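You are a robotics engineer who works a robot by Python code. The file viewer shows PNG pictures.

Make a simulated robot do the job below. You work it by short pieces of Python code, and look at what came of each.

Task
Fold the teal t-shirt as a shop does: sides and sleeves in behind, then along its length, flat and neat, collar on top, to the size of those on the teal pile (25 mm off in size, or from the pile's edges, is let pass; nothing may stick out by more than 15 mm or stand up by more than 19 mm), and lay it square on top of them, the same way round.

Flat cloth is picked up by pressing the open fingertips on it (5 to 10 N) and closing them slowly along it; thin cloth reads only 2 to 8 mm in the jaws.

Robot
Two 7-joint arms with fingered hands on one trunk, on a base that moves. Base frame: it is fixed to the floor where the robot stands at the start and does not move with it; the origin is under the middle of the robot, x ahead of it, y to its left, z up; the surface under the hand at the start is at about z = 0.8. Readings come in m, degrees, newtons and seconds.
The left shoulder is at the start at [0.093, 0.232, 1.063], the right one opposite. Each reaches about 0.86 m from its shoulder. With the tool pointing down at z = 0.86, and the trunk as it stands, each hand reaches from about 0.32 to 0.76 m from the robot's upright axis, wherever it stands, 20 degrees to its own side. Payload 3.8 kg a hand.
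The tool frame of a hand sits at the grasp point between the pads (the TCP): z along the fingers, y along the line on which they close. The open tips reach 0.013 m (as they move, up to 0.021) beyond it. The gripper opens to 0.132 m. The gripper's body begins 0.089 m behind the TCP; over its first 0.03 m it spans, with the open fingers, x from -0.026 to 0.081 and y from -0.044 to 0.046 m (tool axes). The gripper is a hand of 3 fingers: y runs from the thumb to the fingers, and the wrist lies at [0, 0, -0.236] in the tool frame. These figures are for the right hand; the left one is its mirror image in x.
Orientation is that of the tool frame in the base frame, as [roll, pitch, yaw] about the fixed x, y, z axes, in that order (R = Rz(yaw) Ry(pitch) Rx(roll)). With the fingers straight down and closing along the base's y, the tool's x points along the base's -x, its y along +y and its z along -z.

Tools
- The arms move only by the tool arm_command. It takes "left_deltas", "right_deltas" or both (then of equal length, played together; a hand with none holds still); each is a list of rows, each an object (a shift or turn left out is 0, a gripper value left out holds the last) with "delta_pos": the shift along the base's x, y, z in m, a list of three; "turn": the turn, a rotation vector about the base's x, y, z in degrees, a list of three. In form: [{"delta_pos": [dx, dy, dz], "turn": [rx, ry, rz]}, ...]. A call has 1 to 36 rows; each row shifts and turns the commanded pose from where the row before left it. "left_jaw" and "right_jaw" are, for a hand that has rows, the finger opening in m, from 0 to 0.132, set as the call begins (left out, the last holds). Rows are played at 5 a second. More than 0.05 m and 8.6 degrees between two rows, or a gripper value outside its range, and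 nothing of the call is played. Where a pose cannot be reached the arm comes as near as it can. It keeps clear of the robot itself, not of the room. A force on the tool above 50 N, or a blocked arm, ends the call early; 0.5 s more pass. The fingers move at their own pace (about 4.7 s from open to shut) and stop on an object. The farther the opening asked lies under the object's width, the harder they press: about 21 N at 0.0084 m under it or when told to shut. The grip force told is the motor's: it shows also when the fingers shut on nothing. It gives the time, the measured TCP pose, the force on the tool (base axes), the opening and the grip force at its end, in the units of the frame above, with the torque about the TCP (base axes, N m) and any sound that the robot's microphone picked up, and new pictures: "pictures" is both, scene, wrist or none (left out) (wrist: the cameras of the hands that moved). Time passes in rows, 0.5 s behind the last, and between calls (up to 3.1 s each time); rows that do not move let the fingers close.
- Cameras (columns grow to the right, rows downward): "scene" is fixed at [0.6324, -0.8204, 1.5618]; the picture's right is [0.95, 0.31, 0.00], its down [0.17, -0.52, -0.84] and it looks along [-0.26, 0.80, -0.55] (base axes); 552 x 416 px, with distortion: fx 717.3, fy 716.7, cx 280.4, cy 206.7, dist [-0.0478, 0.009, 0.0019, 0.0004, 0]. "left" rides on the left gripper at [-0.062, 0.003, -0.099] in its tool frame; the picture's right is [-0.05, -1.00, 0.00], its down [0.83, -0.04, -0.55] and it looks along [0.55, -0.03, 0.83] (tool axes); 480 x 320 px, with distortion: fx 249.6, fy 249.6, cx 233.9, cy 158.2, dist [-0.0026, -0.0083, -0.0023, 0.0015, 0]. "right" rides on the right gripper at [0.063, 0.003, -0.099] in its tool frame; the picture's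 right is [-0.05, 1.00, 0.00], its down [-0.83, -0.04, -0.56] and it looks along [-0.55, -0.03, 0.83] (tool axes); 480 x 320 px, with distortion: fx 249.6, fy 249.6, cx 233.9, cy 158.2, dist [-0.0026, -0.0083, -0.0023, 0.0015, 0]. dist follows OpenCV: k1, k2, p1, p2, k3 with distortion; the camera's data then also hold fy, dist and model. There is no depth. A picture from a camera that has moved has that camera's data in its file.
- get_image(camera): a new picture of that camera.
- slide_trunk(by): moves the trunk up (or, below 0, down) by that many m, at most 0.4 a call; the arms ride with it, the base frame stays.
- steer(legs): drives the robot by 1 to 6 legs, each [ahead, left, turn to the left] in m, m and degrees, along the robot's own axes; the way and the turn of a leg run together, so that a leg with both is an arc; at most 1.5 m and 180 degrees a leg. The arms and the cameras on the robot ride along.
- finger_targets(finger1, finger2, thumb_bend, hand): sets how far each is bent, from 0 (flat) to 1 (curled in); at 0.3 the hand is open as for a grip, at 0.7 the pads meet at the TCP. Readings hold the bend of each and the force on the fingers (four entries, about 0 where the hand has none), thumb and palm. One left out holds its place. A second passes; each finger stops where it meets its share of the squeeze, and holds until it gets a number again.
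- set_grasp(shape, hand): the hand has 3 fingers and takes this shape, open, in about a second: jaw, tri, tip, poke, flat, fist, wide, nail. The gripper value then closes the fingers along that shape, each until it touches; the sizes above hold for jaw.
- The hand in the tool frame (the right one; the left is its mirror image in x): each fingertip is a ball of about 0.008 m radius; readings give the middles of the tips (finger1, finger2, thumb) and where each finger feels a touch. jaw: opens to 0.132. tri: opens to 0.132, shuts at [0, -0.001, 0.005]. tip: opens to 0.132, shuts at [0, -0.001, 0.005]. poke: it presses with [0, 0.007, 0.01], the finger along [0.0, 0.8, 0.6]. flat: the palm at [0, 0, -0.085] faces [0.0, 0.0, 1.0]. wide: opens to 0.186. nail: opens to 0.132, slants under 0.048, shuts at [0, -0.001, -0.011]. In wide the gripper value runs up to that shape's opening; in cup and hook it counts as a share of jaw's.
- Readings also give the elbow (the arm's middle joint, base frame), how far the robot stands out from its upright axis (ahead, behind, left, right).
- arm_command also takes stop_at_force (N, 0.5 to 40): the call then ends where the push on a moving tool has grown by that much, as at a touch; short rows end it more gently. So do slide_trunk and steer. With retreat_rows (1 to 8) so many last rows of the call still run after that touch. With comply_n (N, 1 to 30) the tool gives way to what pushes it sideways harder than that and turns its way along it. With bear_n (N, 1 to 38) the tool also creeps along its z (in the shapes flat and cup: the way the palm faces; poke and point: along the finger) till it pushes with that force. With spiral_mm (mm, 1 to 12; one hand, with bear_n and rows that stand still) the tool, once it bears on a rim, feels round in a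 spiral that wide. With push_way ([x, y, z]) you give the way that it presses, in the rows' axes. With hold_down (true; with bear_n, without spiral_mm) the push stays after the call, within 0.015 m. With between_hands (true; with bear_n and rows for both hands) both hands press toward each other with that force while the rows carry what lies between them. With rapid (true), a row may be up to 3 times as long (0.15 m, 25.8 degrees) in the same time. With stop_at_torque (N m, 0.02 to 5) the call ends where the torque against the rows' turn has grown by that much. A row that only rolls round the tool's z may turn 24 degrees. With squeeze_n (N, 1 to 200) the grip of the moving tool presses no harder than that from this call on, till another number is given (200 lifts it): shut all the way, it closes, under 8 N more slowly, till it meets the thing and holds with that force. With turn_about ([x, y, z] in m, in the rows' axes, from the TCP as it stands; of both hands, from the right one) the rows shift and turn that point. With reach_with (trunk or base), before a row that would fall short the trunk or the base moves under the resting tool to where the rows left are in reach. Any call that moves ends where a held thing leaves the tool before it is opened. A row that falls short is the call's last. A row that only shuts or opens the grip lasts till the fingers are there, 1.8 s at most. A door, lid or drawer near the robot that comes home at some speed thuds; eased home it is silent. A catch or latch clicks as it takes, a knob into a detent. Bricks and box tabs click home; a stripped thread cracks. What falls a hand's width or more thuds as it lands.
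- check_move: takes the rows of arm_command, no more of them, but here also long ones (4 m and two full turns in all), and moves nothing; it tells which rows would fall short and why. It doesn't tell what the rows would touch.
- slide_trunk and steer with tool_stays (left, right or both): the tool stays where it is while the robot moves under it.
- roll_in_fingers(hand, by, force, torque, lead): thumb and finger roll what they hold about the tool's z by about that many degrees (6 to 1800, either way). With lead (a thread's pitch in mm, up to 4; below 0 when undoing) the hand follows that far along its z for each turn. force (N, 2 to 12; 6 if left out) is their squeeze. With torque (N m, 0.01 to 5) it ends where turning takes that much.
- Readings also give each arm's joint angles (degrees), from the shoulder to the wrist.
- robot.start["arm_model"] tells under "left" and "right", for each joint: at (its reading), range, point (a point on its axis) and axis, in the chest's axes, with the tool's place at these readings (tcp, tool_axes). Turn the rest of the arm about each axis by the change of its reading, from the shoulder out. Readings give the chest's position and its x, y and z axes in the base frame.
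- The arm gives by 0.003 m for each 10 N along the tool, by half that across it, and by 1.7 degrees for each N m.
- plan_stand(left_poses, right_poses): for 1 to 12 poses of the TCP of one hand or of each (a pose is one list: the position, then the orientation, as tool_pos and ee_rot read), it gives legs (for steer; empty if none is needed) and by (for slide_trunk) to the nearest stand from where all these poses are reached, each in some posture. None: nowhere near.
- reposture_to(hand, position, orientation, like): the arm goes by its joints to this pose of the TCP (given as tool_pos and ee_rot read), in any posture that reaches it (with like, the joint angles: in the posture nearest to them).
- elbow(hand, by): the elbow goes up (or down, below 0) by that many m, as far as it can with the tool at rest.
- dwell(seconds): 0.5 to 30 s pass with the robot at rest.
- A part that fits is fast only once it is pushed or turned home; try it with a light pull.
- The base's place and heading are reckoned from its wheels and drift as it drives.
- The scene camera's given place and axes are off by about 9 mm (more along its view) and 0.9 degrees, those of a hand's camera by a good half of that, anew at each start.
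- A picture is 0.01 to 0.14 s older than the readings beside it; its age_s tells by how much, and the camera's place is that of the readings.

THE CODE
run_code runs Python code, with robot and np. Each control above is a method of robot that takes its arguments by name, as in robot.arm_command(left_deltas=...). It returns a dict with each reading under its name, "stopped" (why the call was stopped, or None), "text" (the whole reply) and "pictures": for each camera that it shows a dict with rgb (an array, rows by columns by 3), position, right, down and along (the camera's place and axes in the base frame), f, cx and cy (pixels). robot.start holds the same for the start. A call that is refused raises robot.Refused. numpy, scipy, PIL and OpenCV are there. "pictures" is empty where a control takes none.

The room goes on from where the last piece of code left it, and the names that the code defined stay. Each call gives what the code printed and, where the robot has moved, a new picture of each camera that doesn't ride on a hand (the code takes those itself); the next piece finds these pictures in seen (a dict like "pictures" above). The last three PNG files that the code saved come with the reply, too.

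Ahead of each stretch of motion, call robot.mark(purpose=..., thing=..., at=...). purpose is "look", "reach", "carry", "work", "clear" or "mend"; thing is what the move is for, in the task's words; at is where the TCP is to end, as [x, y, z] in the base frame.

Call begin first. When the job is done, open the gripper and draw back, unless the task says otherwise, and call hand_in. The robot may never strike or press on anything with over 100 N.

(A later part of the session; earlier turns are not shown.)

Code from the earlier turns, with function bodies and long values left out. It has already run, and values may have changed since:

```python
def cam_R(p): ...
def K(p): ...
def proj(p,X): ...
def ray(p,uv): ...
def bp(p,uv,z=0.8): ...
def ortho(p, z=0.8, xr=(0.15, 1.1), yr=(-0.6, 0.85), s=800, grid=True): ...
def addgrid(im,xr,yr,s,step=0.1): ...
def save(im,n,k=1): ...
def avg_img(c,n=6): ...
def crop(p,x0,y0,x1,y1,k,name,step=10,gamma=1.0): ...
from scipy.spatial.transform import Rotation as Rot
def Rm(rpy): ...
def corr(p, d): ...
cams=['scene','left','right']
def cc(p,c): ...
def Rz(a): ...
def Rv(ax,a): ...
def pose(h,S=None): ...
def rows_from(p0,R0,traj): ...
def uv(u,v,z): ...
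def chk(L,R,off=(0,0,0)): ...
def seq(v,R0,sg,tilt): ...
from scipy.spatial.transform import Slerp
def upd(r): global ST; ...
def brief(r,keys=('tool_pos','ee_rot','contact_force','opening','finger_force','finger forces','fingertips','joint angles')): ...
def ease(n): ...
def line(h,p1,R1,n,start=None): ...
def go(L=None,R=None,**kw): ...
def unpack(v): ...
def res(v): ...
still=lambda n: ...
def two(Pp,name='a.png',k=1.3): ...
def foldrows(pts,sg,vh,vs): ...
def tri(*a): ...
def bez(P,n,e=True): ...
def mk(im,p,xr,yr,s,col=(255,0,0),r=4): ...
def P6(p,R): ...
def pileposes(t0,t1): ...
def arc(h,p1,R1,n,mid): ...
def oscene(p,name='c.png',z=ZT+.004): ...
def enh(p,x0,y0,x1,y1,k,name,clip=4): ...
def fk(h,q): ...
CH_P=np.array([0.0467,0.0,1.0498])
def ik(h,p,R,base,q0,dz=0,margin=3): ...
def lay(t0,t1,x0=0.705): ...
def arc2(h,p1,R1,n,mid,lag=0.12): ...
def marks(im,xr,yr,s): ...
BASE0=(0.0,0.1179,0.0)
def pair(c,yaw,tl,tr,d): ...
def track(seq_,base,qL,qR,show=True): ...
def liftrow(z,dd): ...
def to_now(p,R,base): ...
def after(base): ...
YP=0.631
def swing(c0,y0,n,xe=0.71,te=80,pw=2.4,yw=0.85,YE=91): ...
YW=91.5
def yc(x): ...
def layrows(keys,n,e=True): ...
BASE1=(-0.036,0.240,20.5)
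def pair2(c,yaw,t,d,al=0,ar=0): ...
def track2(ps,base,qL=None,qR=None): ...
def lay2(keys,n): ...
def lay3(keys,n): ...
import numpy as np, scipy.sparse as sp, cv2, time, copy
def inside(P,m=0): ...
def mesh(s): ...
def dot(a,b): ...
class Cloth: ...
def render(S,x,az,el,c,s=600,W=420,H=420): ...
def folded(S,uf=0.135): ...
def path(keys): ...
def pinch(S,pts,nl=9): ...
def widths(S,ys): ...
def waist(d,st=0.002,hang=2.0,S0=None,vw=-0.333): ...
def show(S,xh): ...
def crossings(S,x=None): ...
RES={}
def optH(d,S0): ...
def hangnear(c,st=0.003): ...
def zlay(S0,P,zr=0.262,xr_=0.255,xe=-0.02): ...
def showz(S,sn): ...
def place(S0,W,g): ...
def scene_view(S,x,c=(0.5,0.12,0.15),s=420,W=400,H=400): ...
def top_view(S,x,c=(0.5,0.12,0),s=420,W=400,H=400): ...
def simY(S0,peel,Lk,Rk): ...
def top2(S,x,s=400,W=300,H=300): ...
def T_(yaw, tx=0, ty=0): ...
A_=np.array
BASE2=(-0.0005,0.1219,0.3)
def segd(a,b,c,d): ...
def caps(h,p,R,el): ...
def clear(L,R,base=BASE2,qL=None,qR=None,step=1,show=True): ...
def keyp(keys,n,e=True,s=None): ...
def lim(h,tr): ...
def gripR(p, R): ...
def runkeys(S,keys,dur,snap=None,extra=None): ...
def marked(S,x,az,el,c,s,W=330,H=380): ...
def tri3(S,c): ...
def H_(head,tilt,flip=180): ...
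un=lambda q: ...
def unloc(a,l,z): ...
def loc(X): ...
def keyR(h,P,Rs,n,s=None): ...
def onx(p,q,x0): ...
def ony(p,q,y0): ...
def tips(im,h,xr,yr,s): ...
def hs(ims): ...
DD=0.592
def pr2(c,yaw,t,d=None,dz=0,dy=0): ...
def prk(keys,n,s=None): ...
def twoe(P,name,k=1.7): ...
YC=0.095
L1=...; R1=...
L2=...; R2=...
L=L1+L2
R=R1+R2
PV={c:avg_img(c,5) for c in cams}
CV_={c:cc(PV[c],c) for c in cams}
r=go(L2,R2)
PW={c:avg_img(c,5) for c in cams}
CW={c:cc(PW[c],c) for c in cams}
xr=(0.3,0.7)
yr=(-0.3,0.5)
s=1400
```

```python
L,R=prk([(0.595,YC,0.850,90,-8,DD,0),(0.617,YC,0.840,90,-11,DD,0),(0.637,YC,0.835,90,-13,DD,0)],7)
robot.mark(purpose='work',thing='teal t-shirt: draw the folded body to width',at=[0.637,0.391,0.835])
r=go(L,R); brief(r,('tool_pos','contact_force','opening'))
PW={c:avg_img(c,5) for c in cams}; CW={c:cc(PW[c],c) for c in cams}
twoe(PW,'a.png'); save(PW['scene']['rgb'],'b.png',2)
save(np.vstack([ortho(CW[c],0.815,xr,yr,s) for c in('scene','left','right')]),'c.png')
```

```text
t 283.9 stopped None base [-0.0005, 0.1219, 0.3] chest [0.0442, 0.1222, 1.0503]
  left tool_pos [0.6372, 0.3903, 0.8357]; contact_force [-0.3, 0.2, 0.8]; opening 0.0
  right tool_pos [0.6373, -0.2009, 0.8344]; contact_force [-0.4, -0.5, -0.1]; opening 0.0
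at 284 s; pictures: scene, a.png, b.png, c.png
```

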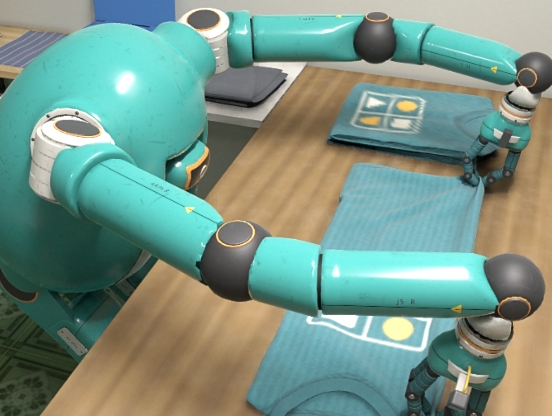

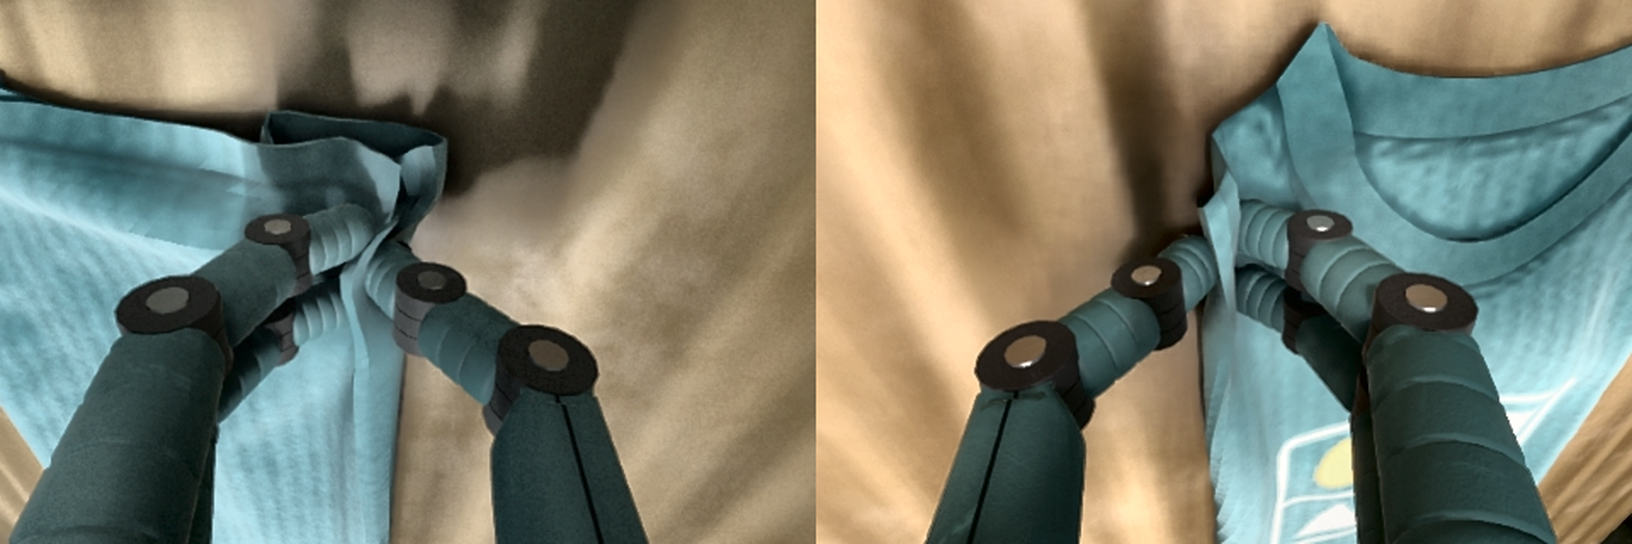

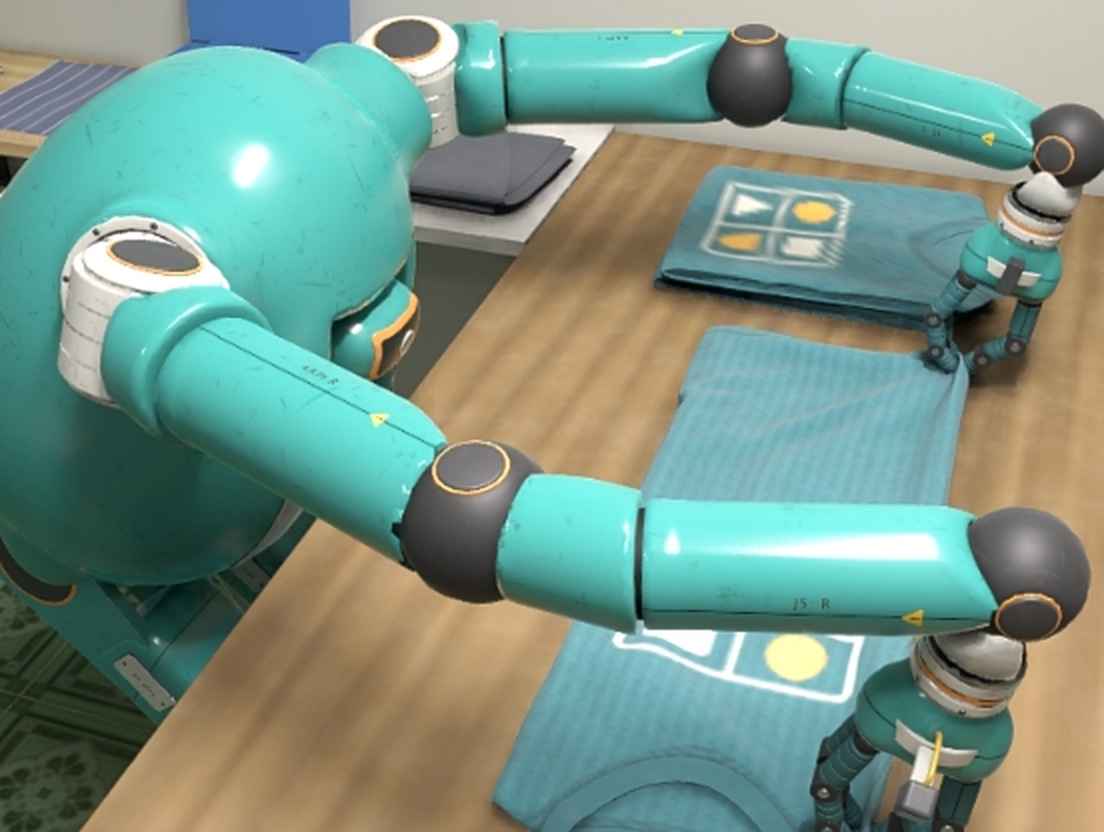

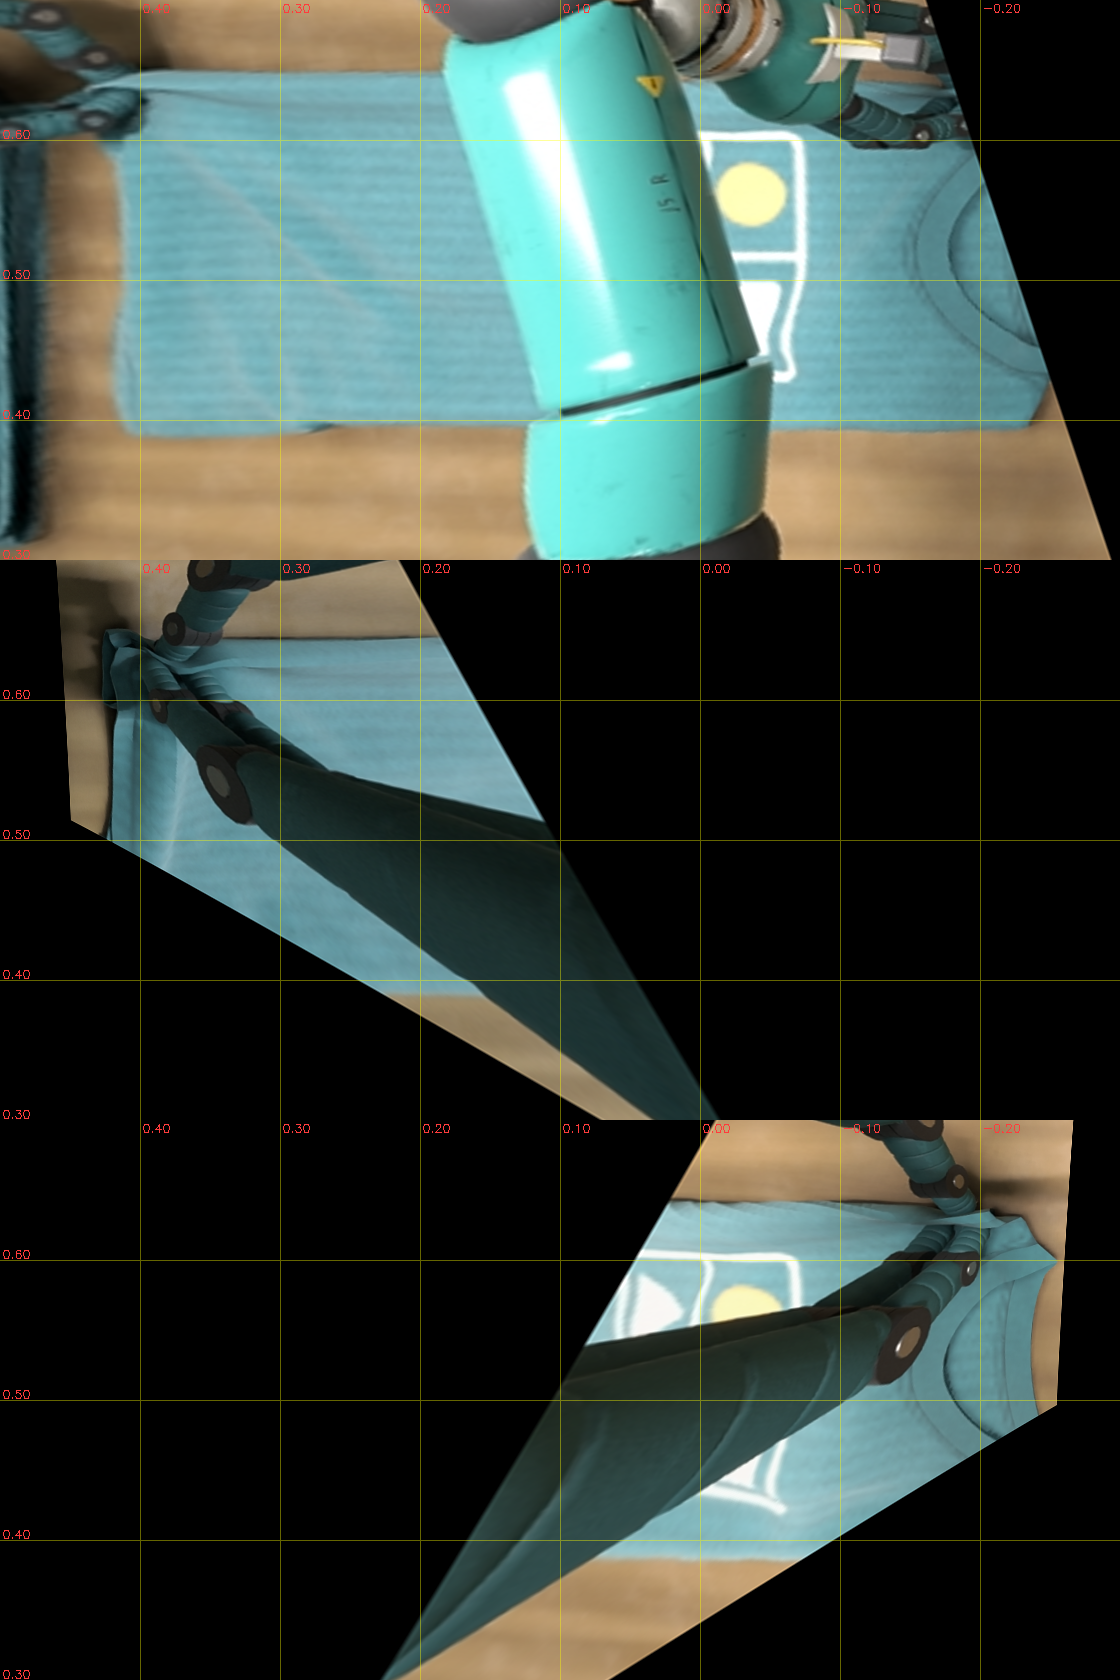

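```python
pl,Rl=pose('left'); pr,Rr=pose('right')
Lo=[(pl+[0.0028*(i+1),0,-0.001+0.0003*i],Rl) for i in range(7)]; Ro=[(pr+[0.0028*(i+1),0,0.0003*i],Rr) for i in range(7)]
def arcf(p0,R0,p1,R1,n,mid,lag=0.3):
    sl=Slerp([0,1],Rot.from_matrix([R0,R1]))
    return [(p,sl(float(np.clip(s-lag*(1-s)**3,0,1))).as_matrix()) for p,s in zip(bez([p0]+list(mid)+[p1],n),ease(n))]
YWs=0.097; RLw=T_(0,-3); RRw=T_(0,3); tL=A_([0.593,YWs,0.895]); tR=A_([0.451,YWs,0.895])
L=Lo+arcf(*Lo[-1],tL,RLw,19,[Lo[-1][0]+[0.0,0,0.11],tL+[0.01,0.05,0.05]]); R=Ro+arcf(*Ro[-1],tR,RRw,19,[Ro[-1][0]+[-0.01,0,0.11],tR+[0.0,-0.07,0.05]])
print(lim('left',L),lim('right',R)); clear(L[7:],R[7:],step=2); clear([L[-1],(tL-[0,0,0.075],RLw)],[R[-1],(tR-[0,0,0.075],RRw)]); chk(L,R)
```

```text
(np.float64(0.027), np.float64(8.1)) (np.float64(0.033), np.float64(8.1))
[0.66 0.39 0.86] [ 0.65 -0.2   0.86] gap 0.461 (5, 5) err 0.0 5.1 [118.  40. -78.  24. -84. 105.  10.] [ 113.   50.  -70.   34.   90. -105. -169.] [0.41 0.41 1.07]
[0.65 0.37 0.88] [ 0.64 -0.18  0.88] gap 0.434 (5, 5) err 0.0 0.0 [120.  41. -78.  27. -83. 107.  13.] [ 115.   51.  -69.   39.   92. -109. -166.] [0.41 0.41 1.09]
[0.65 0.34 0.9 ] [ 0.61 -0.16  0.9 ] gap 0.381 (5, 5) err 0.0 0.0 [121.  43. -76.  37. -83. 108.   7.] [ 113.   59.  -66.   58.   96. -108. -138.] [0.41 0.42 1.1 ]
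[0.64 0.3  0.92] [ 0.58 -0.12  0.92] gap 0.306 (5, 5) err 0.0 0.0 [123.  42. -75.  45. -82. 107.   0.] [ 113.   64.  -64.   75.  101. -105. -109.] [0.41 0.41 1.11]
[0.63 0.25 0.93] [ 0.54 -0.07  0.93] gap 0.219 (5, 5) err 0.0 0.0 [124.  40. -74.  50. -82. 106.  -7.] [ 114.   65.  -64.   90.  103. -102.  -81.] [0.41 0.4  1.11]
[0.61 0.2  0.93] [ 0.5  -0.01  0.93] gap 0.134 (5, 5) err 0.0 0.0 [125.  36. -73.  53. -82. 105. -13.] [116.  63. -64. 101. 103. -98. -55.] [0.41 0.37 1.11]
[0.6  0.15 0.92] [0.47 0.03 0.92] gap 0.07 (5, 5) err 0.0 0.0 [125.  32. -72.  53. -83. 103. -20.] [118.  59. -66. 107. 102. -96. -33.] [0.41 0.35 1.11]
[0.6  0.12 0.91] [0.46 0.07 0.91] gap 0.038 (5, 5) err 0.0 0.0 [125.  28. -72.  53. -83. 101. -27.] [120.  53. -68. 109. 100. -95. -16.] [0.41 0.33 1.1 ]
[0.59 0.1  0.9 ] [0.45 0.09 0.9 ] gap 0.03 (0, 0) err 0.0 0.0 [125.  26. -72.  54. -84.  99. -32.] [121.  49. -70. 109.  98. -94.  -5.] [0.41 0.32 1.1 ]
[0.59 0.1  0.9 ] [0.45 0.1  0.9 ] gap 0.023 (0, 0) err 0.0 0.0 [124.  26. -72.  54. -84.  98. -35.] [ 112.   44.  -59.  109.   91. -104.   -1.] [0.41 0.32 1.1 ]
[0.59 0.1  0.82] [0.45 0.1  0.82] gap 0.025 (0, 0) err 0.0 0.0 [118.  25. -75.  56. -88.  92. -34.] [105.  43. -64. 110.  83. -98.  -1.] [0.41 0.33 1.06]
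right hand would fall short: row 5, 7 (row 5: joint 7 at its end (1 is at the shoulder); short by 0.004 m and 0.0 degrees; another posture of the arm reaches the last pose; with reach_with the robot looks for a place from which the rows are in reach)
left fingertips at the last pose, as now bent (base frame): [[0.605, 0.107, 0.887], [0.582, 0.11, 0.893], [0.593, 0.095, 0.891]]
right fingertips at the last pose, as now bent (base frame): [[0.439, 0.108, 0.888], [0.463, 0.108, 0.889], [0.451, 0.091, 0.89]]
at 284 s; pictures: scene
```

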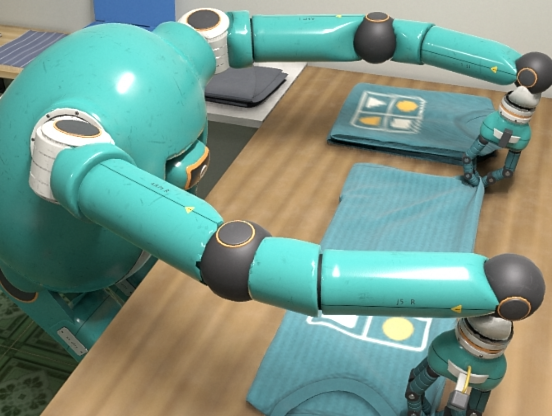

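```python
print(BASE1,YP,YW,CH_P,BASE0)
DN=0.143
def pn(c,yaw,tl,tr,d=DN,roll=3):
    (pl,Rl),(pr,Rr)=pair(c,yaw,tl,tr,d); n_=Rz(yaw-90)@np.array([1.,0,0]); return (pl,Rv(n_,-roll)@Rl),(pr,Rv(n_,roll)@Rr)
a,b=pn([0.52,0.097,0.9],0,0,0); print(a[1][:,2].round(3),b[1][:,2].round(3))
ps=[pn([0.522,0.097,z],0,tl_,tr_) for z,tl_,tr_ in((0.9,0,0),(1.0,18,-1),(1.1,35,-2),(1.2,48,-3))]
qL,qR=clear([a for a,b in ps],[b for a,b in ps],qL=A_([124,26,-72,54,-84,98,-35.]),qR=A_([112,44,-59,109,91,-104,-1.]))
def basemove(c,b0,b1):
    q=Rz(-b0[2])@(A_(c)-[b0[0],b0[1],0]); return Rz(b1[2])@q+[b1[0],b1[1],0]
for B in(BASE1,(-0.036,0.245,28)):
    print('--- base',B); c0=basemove([0.522,0.097,1.2],BASE2,B); y0=B[2]-BASE2[2]
    ps=[pn(c,y,tl_,tr_) for c,y,tl_,tr_,_ in swing(c0,y0,8,xe=0.665,te=74,pw=2.7,yw=0.75)]
    ps+=[pn([x,yc(x),z],91.5,t,t) for x,z,t in((0.652,1.183,67),(0.632,1.163,65),(0.598,1.14,62),(0.485,1.022,49),(0.375,0.902,34),(0.332,0.869,25))]
    clear([a for a,b in ps],[b for a,b in ps],base=B,qL=qL,qR=qR)
```

```text
(-0.036, 0.24, 20.5) 0.631 91.5 [0.0467 0.     1.0498] (0.0, 0.1179, 0.0)
[-0.052 -0.    -0.999] [ 0.052  0.    -0.999]
[0.59 0.1  0.9 ] [0.45 0.1  0.9 ] gap 0.023 (0, 0) err 0.0 0.0 [125.  26. -72.  53. -84.  99. -35.] [ 112.   44.  -58.  109.   92. -104.   -1.] [0.41 0.32 1.1 ]
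[0.59 0.1  1.  ] [0.45 0.1  1.  ] gap 0.039 (5, 5) err 0.0 0.0 [126.  36. -61.  58. -76.  96. -35.] [ 122.   44.  -53.  102.  101. -111.   -2.] [0.41 0.37 1.13]
[0.59 0.1  1.1 ] [0.45 0.1  1.1 ] gap 0.057 (5, 5) err 0.0 0.0 [128.  40. -52.  56. -68.  94. -36.] [ 138.   47.  -59.   89.  112. -112.   -8.] [0.4  0.4  1.15]
[0.59 0.1  1.2 ] [0.45 0.1  1.2 ] gap 0.071 (5, 2) err 0.0 0.0 [134.  40. -46.  45. -63.  95. -38.] [ 160.   46.  -78.   70.  126. -112.  -22.] [0.39 0.39 1.18]
--- base (-0.036, 0.24, 20.5)
[0.54 0.45 1.2 ] [0.42 0.38 1.2 ] gap 0.071 (5, 2) err 0.0 0.0 [132.  45. -46.  51. -65.  90. -32.] [ 160.   43.  -81.   63.  125. -112.  -35.] [0.23 0.65 1.17]
[0.56 0.49 1.2 ] [0.44 0.4  1.2 ] gap 0.071 (5, 2) err 0.0 0.0 [128.  51. -46.  58. -68.  82. -25.] [ 162.   37.  -90.   50.  127. -112.  -55.] [0.21 0.68 1.16]
[0.57 0.54 1.2 ] [0.48 0.43 1.2 ] gap 0.07 (5, 2) err 0.0 0.9 [125.  57. -46.  64. -73.  74. -16.] [ 167.   20. -131.   23.  152. -112.  -89.] [0.19 0.71 1.15]
[0.59 0.58 1.2 ] [0.53 0.46 1.2 ] gap 0.068 (5, 5) err 0.0 15.0 [123.  61. -47.  69. -80.  65.  -6.] [ 162.   13. -116.   11.  127. -110. -105.] [0.17 0.73 1.14]
[0.61 0.62 1.2 ] [0.57 0.49 1.2 ] gap 0.053 (5, 5) err 0.0 17.4 [121.  64. -49.  72. -89.  58.   5.] [ 159.    9. -107.   11.  106. -100. -115.] [0.16 0.74 1.14]
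[0.63 0.66 1.2 ] [0.61 0.52 1.2 ] gap 0.036 (5, 5) err 0.0 8.9 [121.  64. -51.  72. -99.  52.  14.] [ 156.    6. -103.   11.   90.  -88. -119.] [0.16 0.74 1.13]
[0.65 0.68 1.2 ] [0.64 0.54 1.2 ] gap 0.026 (5, 5) err 0.0 0.0 [ 120.   63.  -53.   70. -106.   49.   19.] [ 154.    4. -109.   15.   82.  -76. -115.] [0.17 0.74 1.13]
[0.66 0.7  1.2 ] [0.67 0.56 1.2 ] gap 0.022 (5, 5) err 0.0 0.0 [ 120.   61.  -53.   66. -109.   45.   20.] [ 153.    7. -115.   25.   74.  -68. -103.] [0.17 0.73 1.13]
[0.65 0.7  1.18] [0.65 0.56 1.18] gap 0.024 (5, 5) err 0.0 0.0 [ 122.   62.  -54.   66. -106.   53.   19.] [ 153.    8. -111.   27.   79.  -71. -106.] [0.17 0.73 1.13]
[0.63 0.7  1.16] [0.63 0.56 1.16] gap 0.024 (5, 5) err 0.0 0.0 [ 119.   65.  -54.   73. -106.   54.   22.] [ 155.   12. -111.   39.   79.  -73.  -98.] [0.15 0.75 1.13]
[0.6  0.7  1.14] [0.6  0.56 1.14] gap 0.025 (5, 5) err 0.0 0.0 [ 116.   71.  -54.   82. -105.   56.   26.] [ 158.   15. -111.   51.   80.  -76.  -91.] [0.13 0.77 1.12]
[0.48 0.7  1.02] [0.49 0.55 1.02] gap 0.027 (5, 5) err 0.0 0.0 [106.  89. -57. 108. -99.  57.  34.] [ 158.   17. -107.   74.   87.  -80.  -72.] [0.03 0.8  1.11]
[0.37 0.69 0.9 ] [0.38 0.55 0.9 ] gap 0.029 (5, 5) err 0.0 0.0 [ 96. 101. -63. 124. -95.  54.  35.] [ 152.   12. -103.   85.   92.  -77.  -58.] [-0.04  0.81  1.12]
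[0.33 0.69 0.87] [0.33 0.55 0.87] gap 0.03 (5, 5) err 0.0 0.0 [ 95. 103. -65. 126. -91.  58.  33.] [ 149.   12. -100.   86.   96.  -75.  -57.] [-0.05  0.81  1.12]
--- base (-0.036, 0.245, 28)
[0.51 0.52 1.2 ] [0.4  0.44 1.2 ] gap 0.071 (5, 2) err 0.0 0.0 [132.  43. -46.  48. -65.  90. -33.] [ 160.   45.  -81.   64.  125. -112.  -34.] [0.18 0.68 1.17]
[0.53 0.55 1.2 ] [0.43 0.45 1.2 ] gap 0.071 (5, 2) err 0.0 0.0 [130.  47. -46.  53. -68.  82. -27.] [ 162.   40.  -90.   53.  126. -112.  -53.] [0.16 0.7  1.16]
[0.55 0.59 1.2 ] [0.47 0.47 1.2 ] gap 0.07 (5, 2) err 0.0 0.0 [127.  50. -47.  58. -72.  74. -19.] [ 165.   29. -110.   34.  133. -112.  -80.] [0.15 0.72 1.15]
[0.58 0.62 1.2 ] [0.52 0.49 1.2 ] gap 0.068 (5, 5) err 0.0 5.4 [126.  53. -49.  62. -79.  65.  -9.] [ 162.   16. -132.   11.  140. -112. -106.] [0.14 0.73 1.15]
[0.6  0.65 1.2 ] [0.56 0.51 1.2 ] gap 0.053 (5, 5) err 0.0 5.2 [125.  54. -51.  64. -88.  57.   0.] [ 160.   13. -126.   11.  123. -102. -116.] [0.14 0.73 1.14]
[0.62 0.67 1.2 ] [0.61 0.53 1.2 ] gap 0.036 (5, 5) err 0.0 0.0 [125.  53. -54.  63. -96.  50.   9.] [ 164.   18. -131.   31.  114.  -84. -110.] [0.14 0.73 1.14]
[0.65 0.69 1.2 ] [0.64 0.55 1.2 ] gap 0.026 (5, 5) err 0.0 0.0 [ 125.   50.  -56.   59. -103.   46.   14.] [ 166.   19. -137.   46.  103.  -69.  -99.] [0.16 0.72 1.14]
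[0.66 0.7  1.2 ] [0.67 0.56 1.2 ] gap 0.022 (5, 5) err 0.0 0.0 [ 125.   48.  -57.   54. -105.   42.   14.] [ 165.   17. -143.   51.   93.  -61.  -88.] [0.17 0.71 1.14]
[0.65 0.7  1.18] [0.65 0.56 1.18] gap 0.024 (5, 5) err 0.0 0.0 [ 127.   48.  -57.   55. -102.   50.   13.] [ 165.   19. -139.   52.   98.  -63.  -93.] [0.16 0.71 1.14]
[0.63 0.7  1.16] [0.63 0.56 1.16] gap 0.024 (5, 5) err 0.0 0.0 [ 124.   53.  -58.   63. -103.   51.   18.] [ 167.   20. -138.   58.   97.  -64.  -88.] [0.15 0.73 1.14]
[0.6  0.7  1.14] [0.6  0.56 1.14] gap 0.025 (5, 5) err 0.0 0.0 [ 122.   59.  -58.   74. -104.   54.   23.] [ 167.   23. -130.   66.   92.  -69.  -83.] [0.12 0.75 1.13]
[0.48 0.7  1.02] [0.49 0.55 1.02] gap 0.027 (5, 5) err 0.0 0.0 [ 112.   76.  -61.  102. -101.   58.   33.] [ 167.   22. -123.   85.   97.  -71.  -66.] [0.03 0.8  1.11]
[0.37 0.69 0.9 ] [0.38 0.55 0.9 ] gap 0.029 (5, 5) err 0.0 0.0 [103.  87. -65. 118. -98.  58.  35.] [ 162.   17. -117.   94.  102.  -66.  -53.] [-0.04  0.82  1.1 ]
[0.33 0.69 0.87] [0.33 0.55 0.87] gap 0.03 (5, 5) err 0.0 0.0 [101.  89. -67. 120. -93.  63.  33.] [ 158.   17. -114.   95.  106.  -63.  -52.] [-0.05  0.82  1.1 ]
at 284 s; pictures: none, as the robot has not moved
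```

```python
Lo=[(pl+[0.0028*(i+1),0,-0.001+0.0003*i],T_(90,-13+1.0*(i+1))) for i in range(7)]; Ro=[(pr+[0.0028*(i+1),0,0.0003*i],T_(90,-13+1.0*(i+1))) for i in range(7)]
L=Lo+arcf(*Lo[-1],tL,RLw,19,[Lo[-1][0]+[0.0,0,0.11],tL+[0.015,0.05,0.05]],0.15); R=Ro+arcf(*Ro[-1],tR,RRw,19,[Ro[-1][0]+[-0.01,0,0.11],tR+[-0.005,-0.07,0.05]],0.15)
print(lim('left',L),lim('right',R)); t_=robot.check_move(left_deltas=rows_from(*pose('left'),L),right_deltas=rows_from(*pose('right'),R))['text']; print(t_)
if t_.startswith('every'):
    robot.mark(purpose='reach',thing='teal t-shirt: waist line, for the fold along its length',at=[0.593,YWs,0.82])
    r=go(L,R,left_jaw=0.05,right_jaw=0.05); brief(r)
    PX={c:avg_img(c,8) for c in cams}; CX={c:cc(PX[c],c) for c in cams}
    twoe(PX,'a.png'); save(PX['scene']['rgb'],'b.png',2)
    xr=(0.33,0.72); yr=(-0.3,0.5); s=1400
    save(np.vstack([ortho(CX[c],0.816,xr,yr,s) for c in('scene','left','right')]),'c.png')
```

```text
(np.float64(0.027), np.float64(6.8)) (np.float64(0.033), np.float64(6.8))
every row is in reach
left fingertips at the last pose, as now bent (base frame): [[0.605, 0.107, 0.887], [0.581, 0.11, 0.893], [0.593, 0.095, 0.891]]
right fingertips at the last pose, as now bent (base frame): [[0.44, 0.108, 0.888], [0.464, 0.108, 0.889], [0.452, 0.091, 0.89]]
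t 289.7 stopped None base [-0.0005, 0.1219, 0.3] chest [0.0444, 0.1221, 1.0502]
  left tool_pos [0.5934, 0.0973, 0.8943]; ee_rot [-180.0, -3.0, -180.0]; contact_force [0.0, -0.1, 0.5]; opening 0.0496; finger_force 0.1; finger forces [0.0, 0.0, 0.0, 0.0, 0.1, 0.0]; fingertips [[-0.0119, 0.0329, 0.0053], [0.0115, 0.0334, 0.004], [-0.0008, -0.0335, 0.0033]]; joint angles [124.1, 25.7, -72.0, 53.2, -84.9, 98.3, -35.1]
  right tool_pos [0.4518, 0.0964, 0.8945]; ee_rot [-179.9, 3.0, -179.8]; contact_force [0.2, -0.5, 0.0]; opening 0.0504; finger_force 0.2; finger forces [0.0, 0.0, 0.0, 0.0, 0.0, 0.0]; fingertips [[0.012, 0.0321, 0.0052], [-0.0111, 0.0328, 0.0048], [0.0003, -0.034, 0.0039]]; joint angles [117.1, 46.7, -66.1, 108.3, 94.6, -97.4, -1.9]
at 290 s; pictures: scene, a.png, b.png, c.png
```

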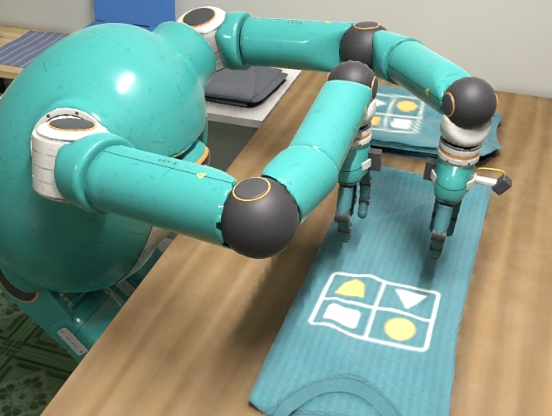

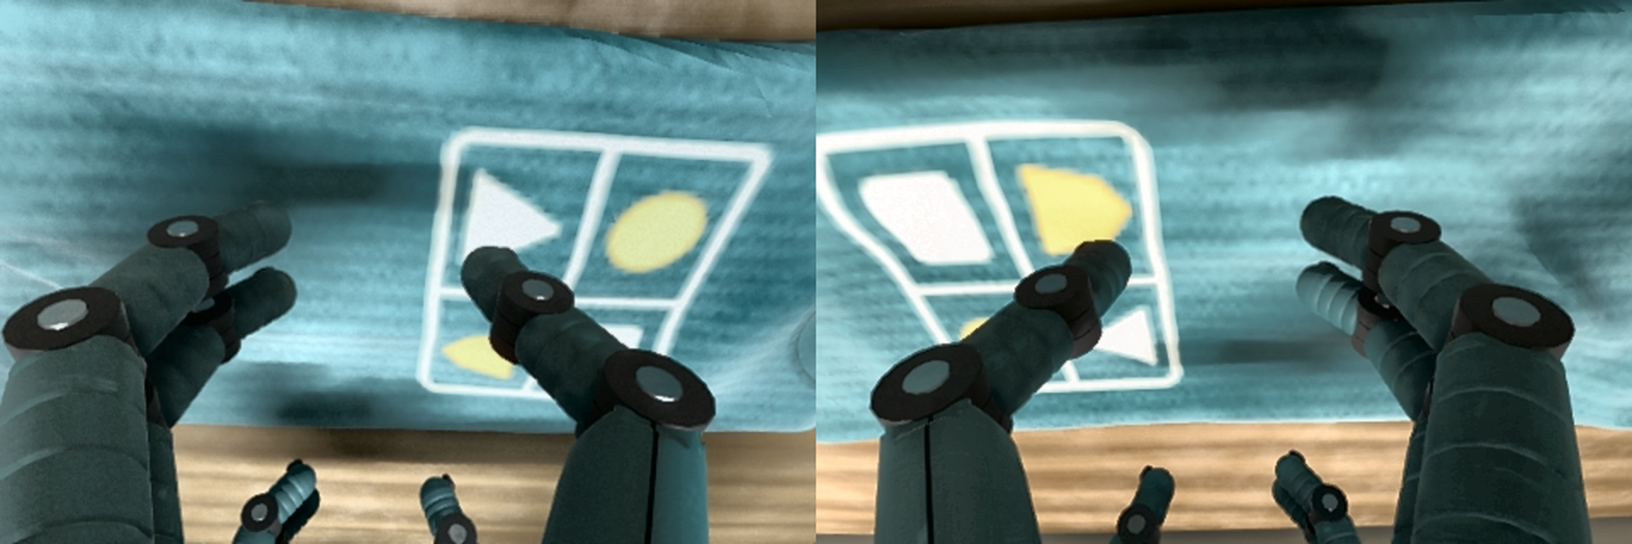

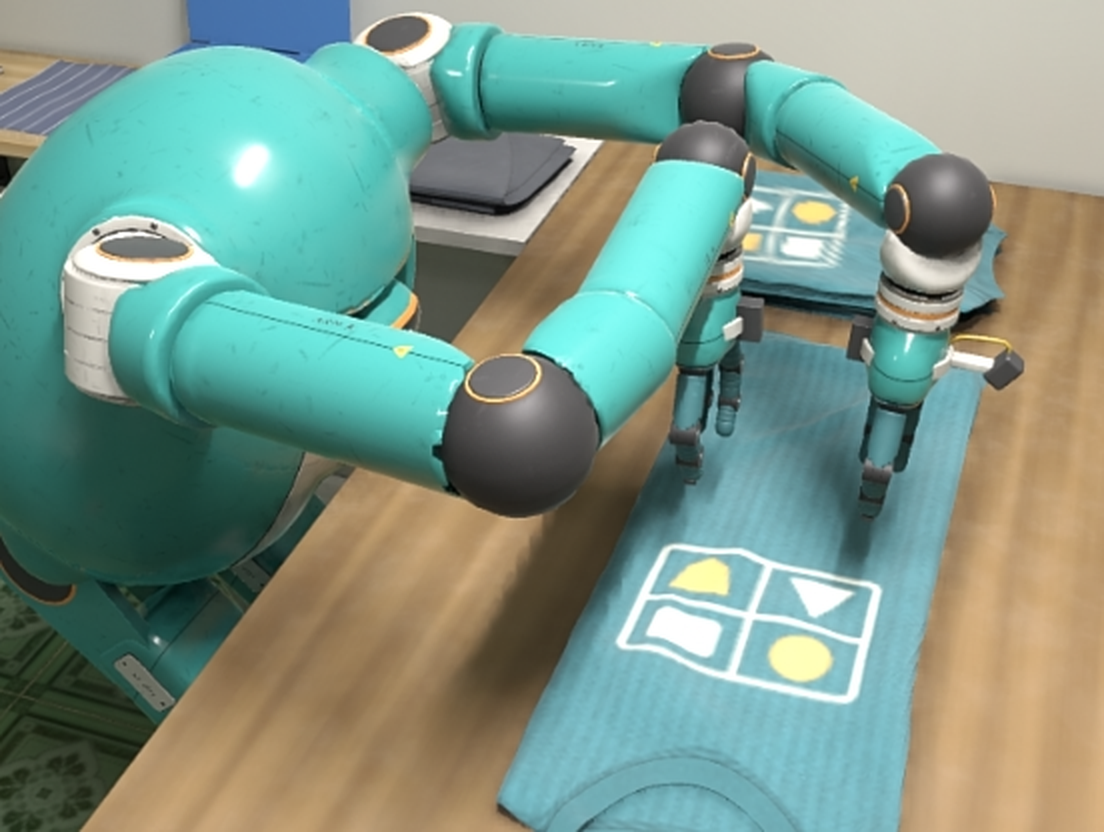

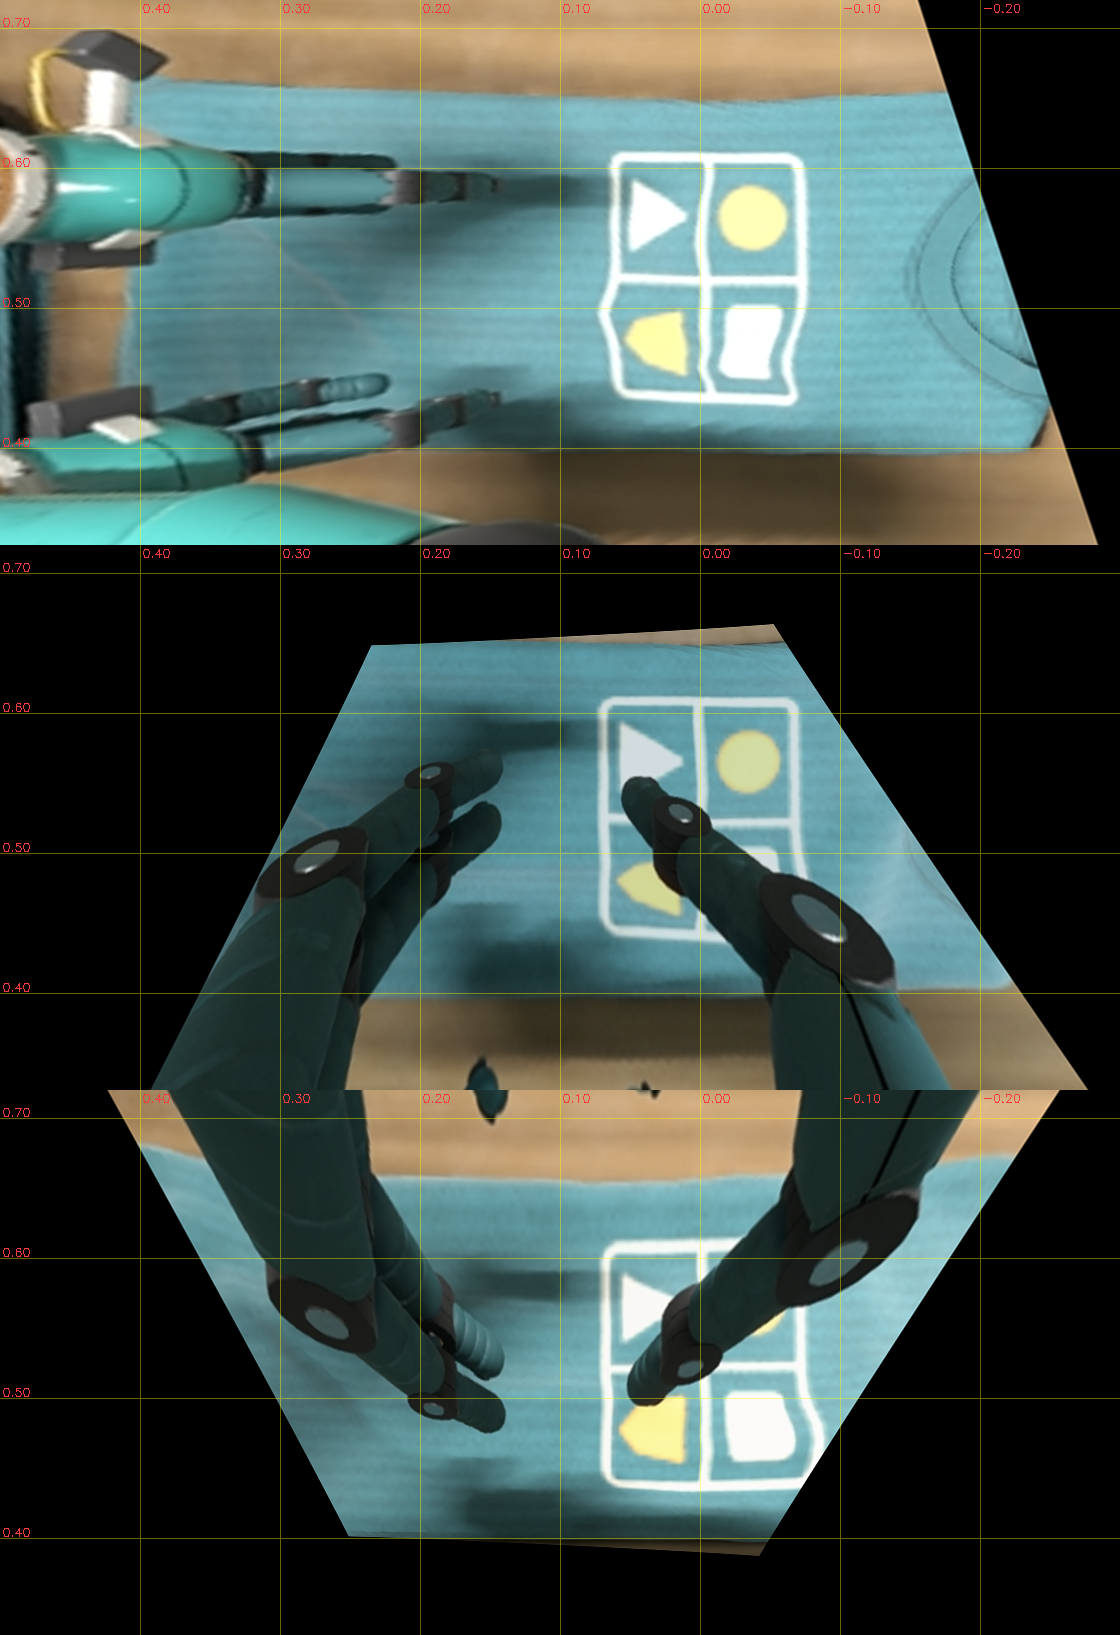

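```python
def mkstrip(c):
    S=Cloth(c=c,h=0.005); folded(S,0.1285); S.run(0.7); return S
def waist2(S0,d,st=0.002,tilts=(48,-3),te=70,vw=-0.329,lay=None,hang=1.0):
    S=copy.deepcopy(S0); xe=0.127; S.pins=[]; loc_=[]; own=[]
    for j,sg in enumerate((1,-1)):
        x0=sg*(xe-d)
        for e in(-0.011,0,0.011):
            for k,q in enumerate(S.layers((x0+e,vw))[:2]): S.pins.append(S.bary(q)); loc_.append((e,0,0.014-0.005*k)); own.append(j)
        for e,dv in((-0.011,0.022),(0.011,0.022),(0,-0.022)):
            q=S.layers((x0+e,vw+dv))[0]; S.pins.append(S.bary(q)); loc_.append((e,np.sign(dv)*0.0085,-0.005)); own.append(j)
    loc_=A_(loc_); own=A_(own); P0_=np.array(S.pins)@S.x; X0=np.where(own==0,1,-1)
    def tg(y,z,t0,t1,s_=st):
        t=np.radians(np.where(own==0,t0,t1)); return np.c_[X0*(xe-d+s_)+loc_[:,0],vw+y+loc_[:,1]*np.cos(t)+loc_[:,2]*np.sin(t),z-loc_[:,1]*np.sin(t)+loc_[:,2]*np.cos(t)]
    G=tg(0,0.016,0,0,0); S.run(0.8,lambda t:P0_+(G-P0_)*t)
    f=path([(0,0.016,0,0),(0,0.15,tilts[0]/3e3,0),(0,0.394,tilts[0]/1e3,tilts[1]/1e3)]); S.run(3,lambda t:(lambda k:tg(k[0],k[1],k[2]*1e3,k[3]*1e3,st*min(1,8*t)))(f(t)))
    S.run(1.5,lambda t:tg(0,0.394-0.03*t,tilts[0]+(te-tilts[0])*t,tilts[1]+(te-tilts[1])*t)); S.run(hang,lambda t:tg(0,0.364,te,te)); xh=S.x.copy()
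    f2=path(lay or [(0,0.364,te/1e3),(0.013,0.348,.067),(0.033,0.328,.065),(0.067,0.305,.062),(0.18,0.187,.049),(0.29,0.067,.034),(0.315,0.043,.028),(0.333,0.034,.025)]); S.run(3.5,lambda t:(lambda k:tg(k[0],k[1],k[2]*1e3,k[2]*1e3))(f2(t)))
    S.pins=[]; S.run(0.7); return S,xh
t=time.time(); SS_={c_:mkstrip(c_) for c_ in(0.015,0.019)}; out=[]
for c_,d in((0.019,0.055),(0.019,0.063),(0.015,0.055),(0.015,0.063)):
    S_,x_=waist2(SS_[c_],d); out.append(show(S_,x_)); RES['w',c_,d]=(S_,x_)
    print(c_,d,S_.x[:,1].min().round(3),S_.x[:,1].max().round(3),widths(S_,S_.x[:,1].max()-np.array([0.02,0.1,0.2,0.26,0.31])).tolist(),len(crossings(S_)),round(time.time()-t))
save(np.vstack(out),'a.png')
```

```text
0.019 0.055 -0.349 0.025 [[-0.124, 0.126, 0.047], [-0.129, 0.129, 0.041], [-0.141, 0.137, 0.039], [-0.142, 0.143, 0.039], [-0.147, 0.148, 0.036]] 94 45
0.019 0.063 -0.351 0.023 [[-0.126, 0.128, 0.038], [-0.126, 0.131, 0.039], [-0.141, 0.137, 0.043], [-0.143, 0.136, 0.034], [-0.145, 0.141, 0.029]] 175 87
0.015 0.055 -0.347 0.024 [[-0.125, 0.127, 0.042], [-0.129, 0.142, 0.042], [-0.135, 0.147, 0.042], [-0.138, 0.159, 0.042], [-0.146, 0.172, 0.035]] 150 126
0.015 0.063 -0.346 0.02 [[-0.121, 0.12, 0.051], [-0.131, 0.133, 0.048], [-0.141, 0.145, 0.042], [-0.148, 0.153, 0.041], [-0.152, 0.161, 0.025]] 197 171
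at 290 s; pictures: a.png
```

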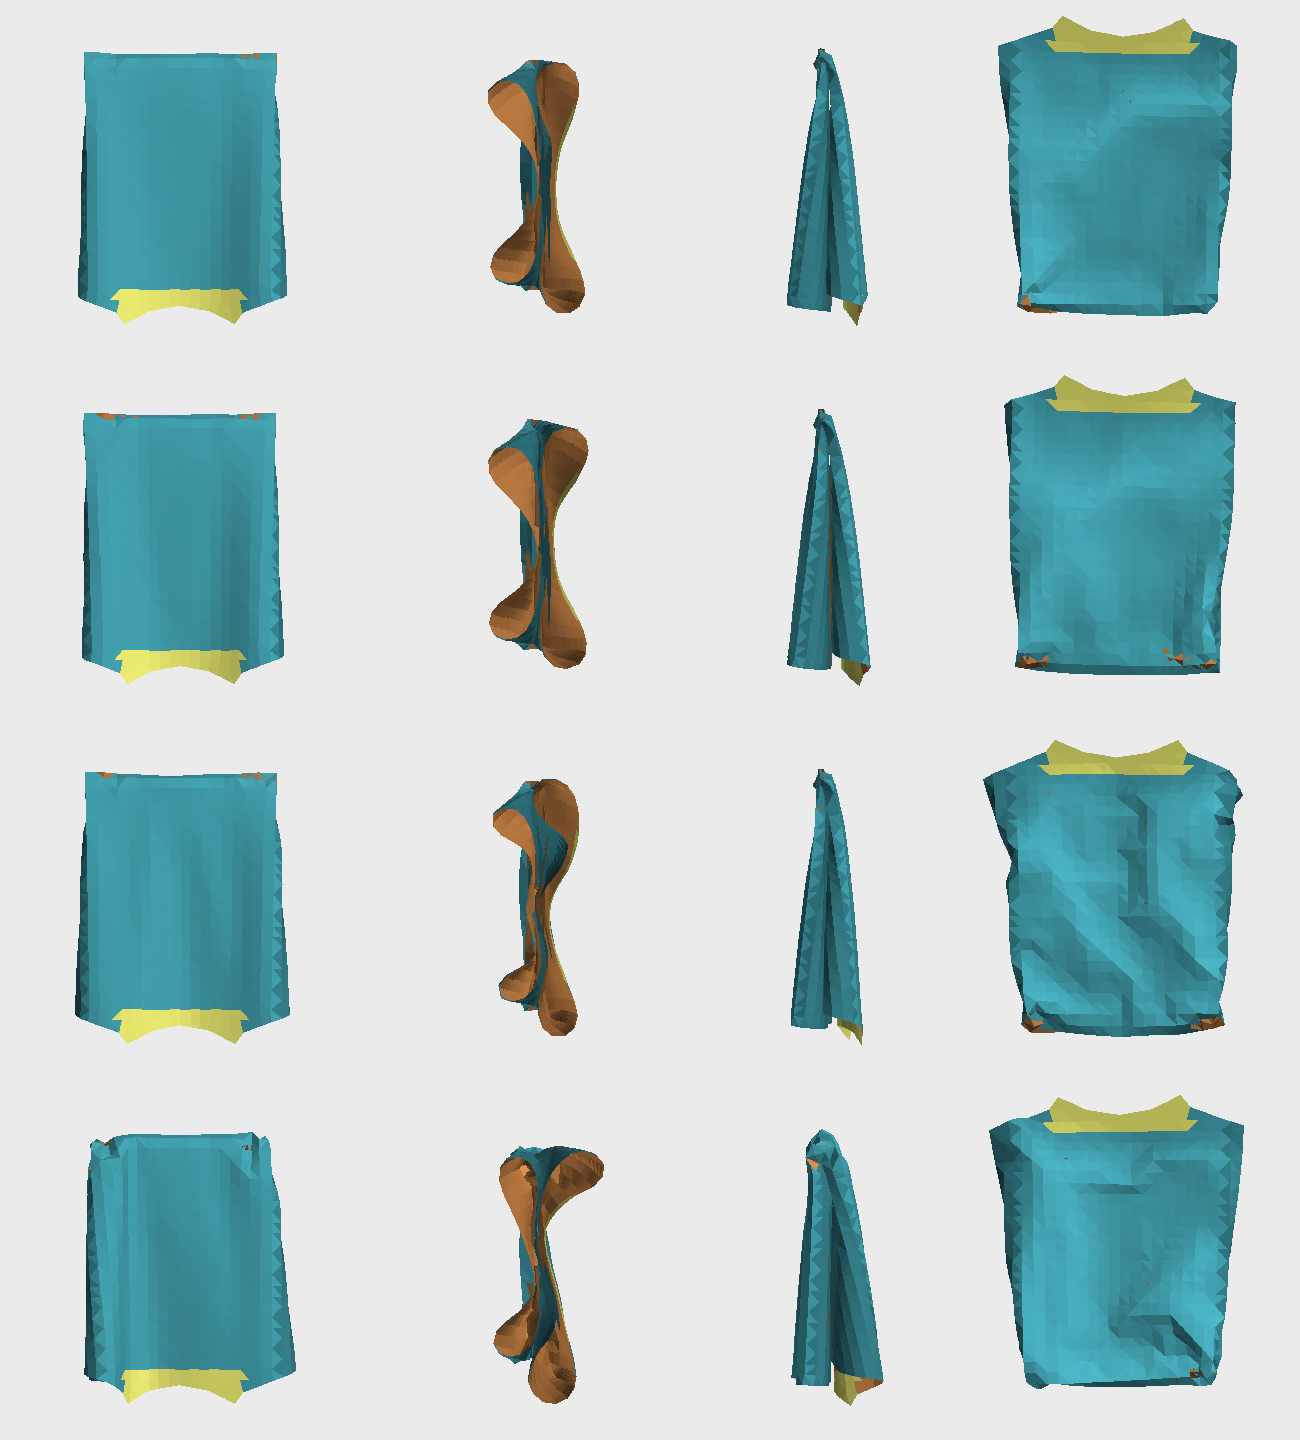

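```python
YWs=0.108; RLw=T_(0,-3.5); RRw=T_(0,3.5); pL=A_([0.589,YWs,0.831]); pR=A_([0.460,YWs,0.831])
robot.mark(purpose='reach',thing='teal t-shirt: waist line, for the fold along its length',at=[0.589,YWs,0.821])
r=go(line('left',pL,RLw,5),line('right',pR,RRw,5)); brief(r,('tool_pos','ee_rot','contact_force'))
r=upd(robot.arm_command(left_deltas=still(6),right_deltas=still(6),bear_n=8)); brief(r,('tool_pos','contact_force'))
rows=[{'delta_pos':[0,-0.0026,0]} for _ in range(9)]+still(3)
r=upd(robot.arm_command(left_deltas=rows,right_deltas=rows,left_jaw=0,right_jaw=0,bear_n=8)); brief(r)
PY={c:avg_img(c,5) for c in cams}; CY={c:cc(PY[c],c) for c in cams}; twoe(PY,'a.png'); enh(PY['scene'],260,150,510,380,4.5,'b.png',2)
```

```text
t 291.1 stopped None base [-0.0005, 0.1219, 0.3] chest [0.0444, 0.1221, 1.05]
  left tool_pos [0.589, 0.1079, 0.8314]; ee_rot [-179.9, -3.4, -179.9]; contact_force [0.2, -0.2, 0.8]
  right tool_pos [0.4597, 0.1081, 0.8314]; ee_rot [-179.9, 3.5, -179.8]; contact_force [-0.1, -0.6, -0.2]
t 292.7 stopped None base [-0.0005, 0.1219, 0.3] chest [0.0436, 0.1222, 1.0503]
  left tool_pos [0.5883, 0.108, 0.8203]; contact_force [0.0, 0.3, 6.6]
  right tool_pos [0.4597, 0.1092, 0.819]; contact_force [-0.1, -1.7, 8.1]
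t 295.6 stopped None base [-0.0005, 0.1219, 0.3] chest [0.0438, 0.1223, 1.0502]
  left tool_pos [0.5879, 0.0844, 0.8203]; ee_rot [-180.0, -3.1, -179.9]; contact_force [-0.1, 0.5, 6.1]; opening 0.0032; finger_force 20.9; finger forces [0.0, 0.1, 0.0, 0.1, 0.0, 0.0]; fingertips [[-0.0116, 0.0124, 0.0046], [0.012, 0.0103, 0.0063], [0.0002, -0.0076, 0.0037]]; joint angles [118.1, 23.1, -74.4, 54.2, -88.0, 92.0, -33.6]
  right tool_pos [0.4606, 0.0859, 0.8194]; ee_rot [179.5, 3.7, 179.8]; contact_force [-0.3, 0.6, 6.1]; opening 0.0038; finger_force 21.2; finger forces [0.1, 0.0, 0.0, 0.0, 0.0, 0.0]; fingertips [[0.0117, 0.0127, 0.0036], [-0.0123, 0.0121, 0.0061], [0.0001, -0.0073, 0.0032]]; joint angles [109.8, 47.5, -70.9, 110.0, 85.7, -90.7, -2.9]
at 296 s; pictures: scene, a.png, b.png
```

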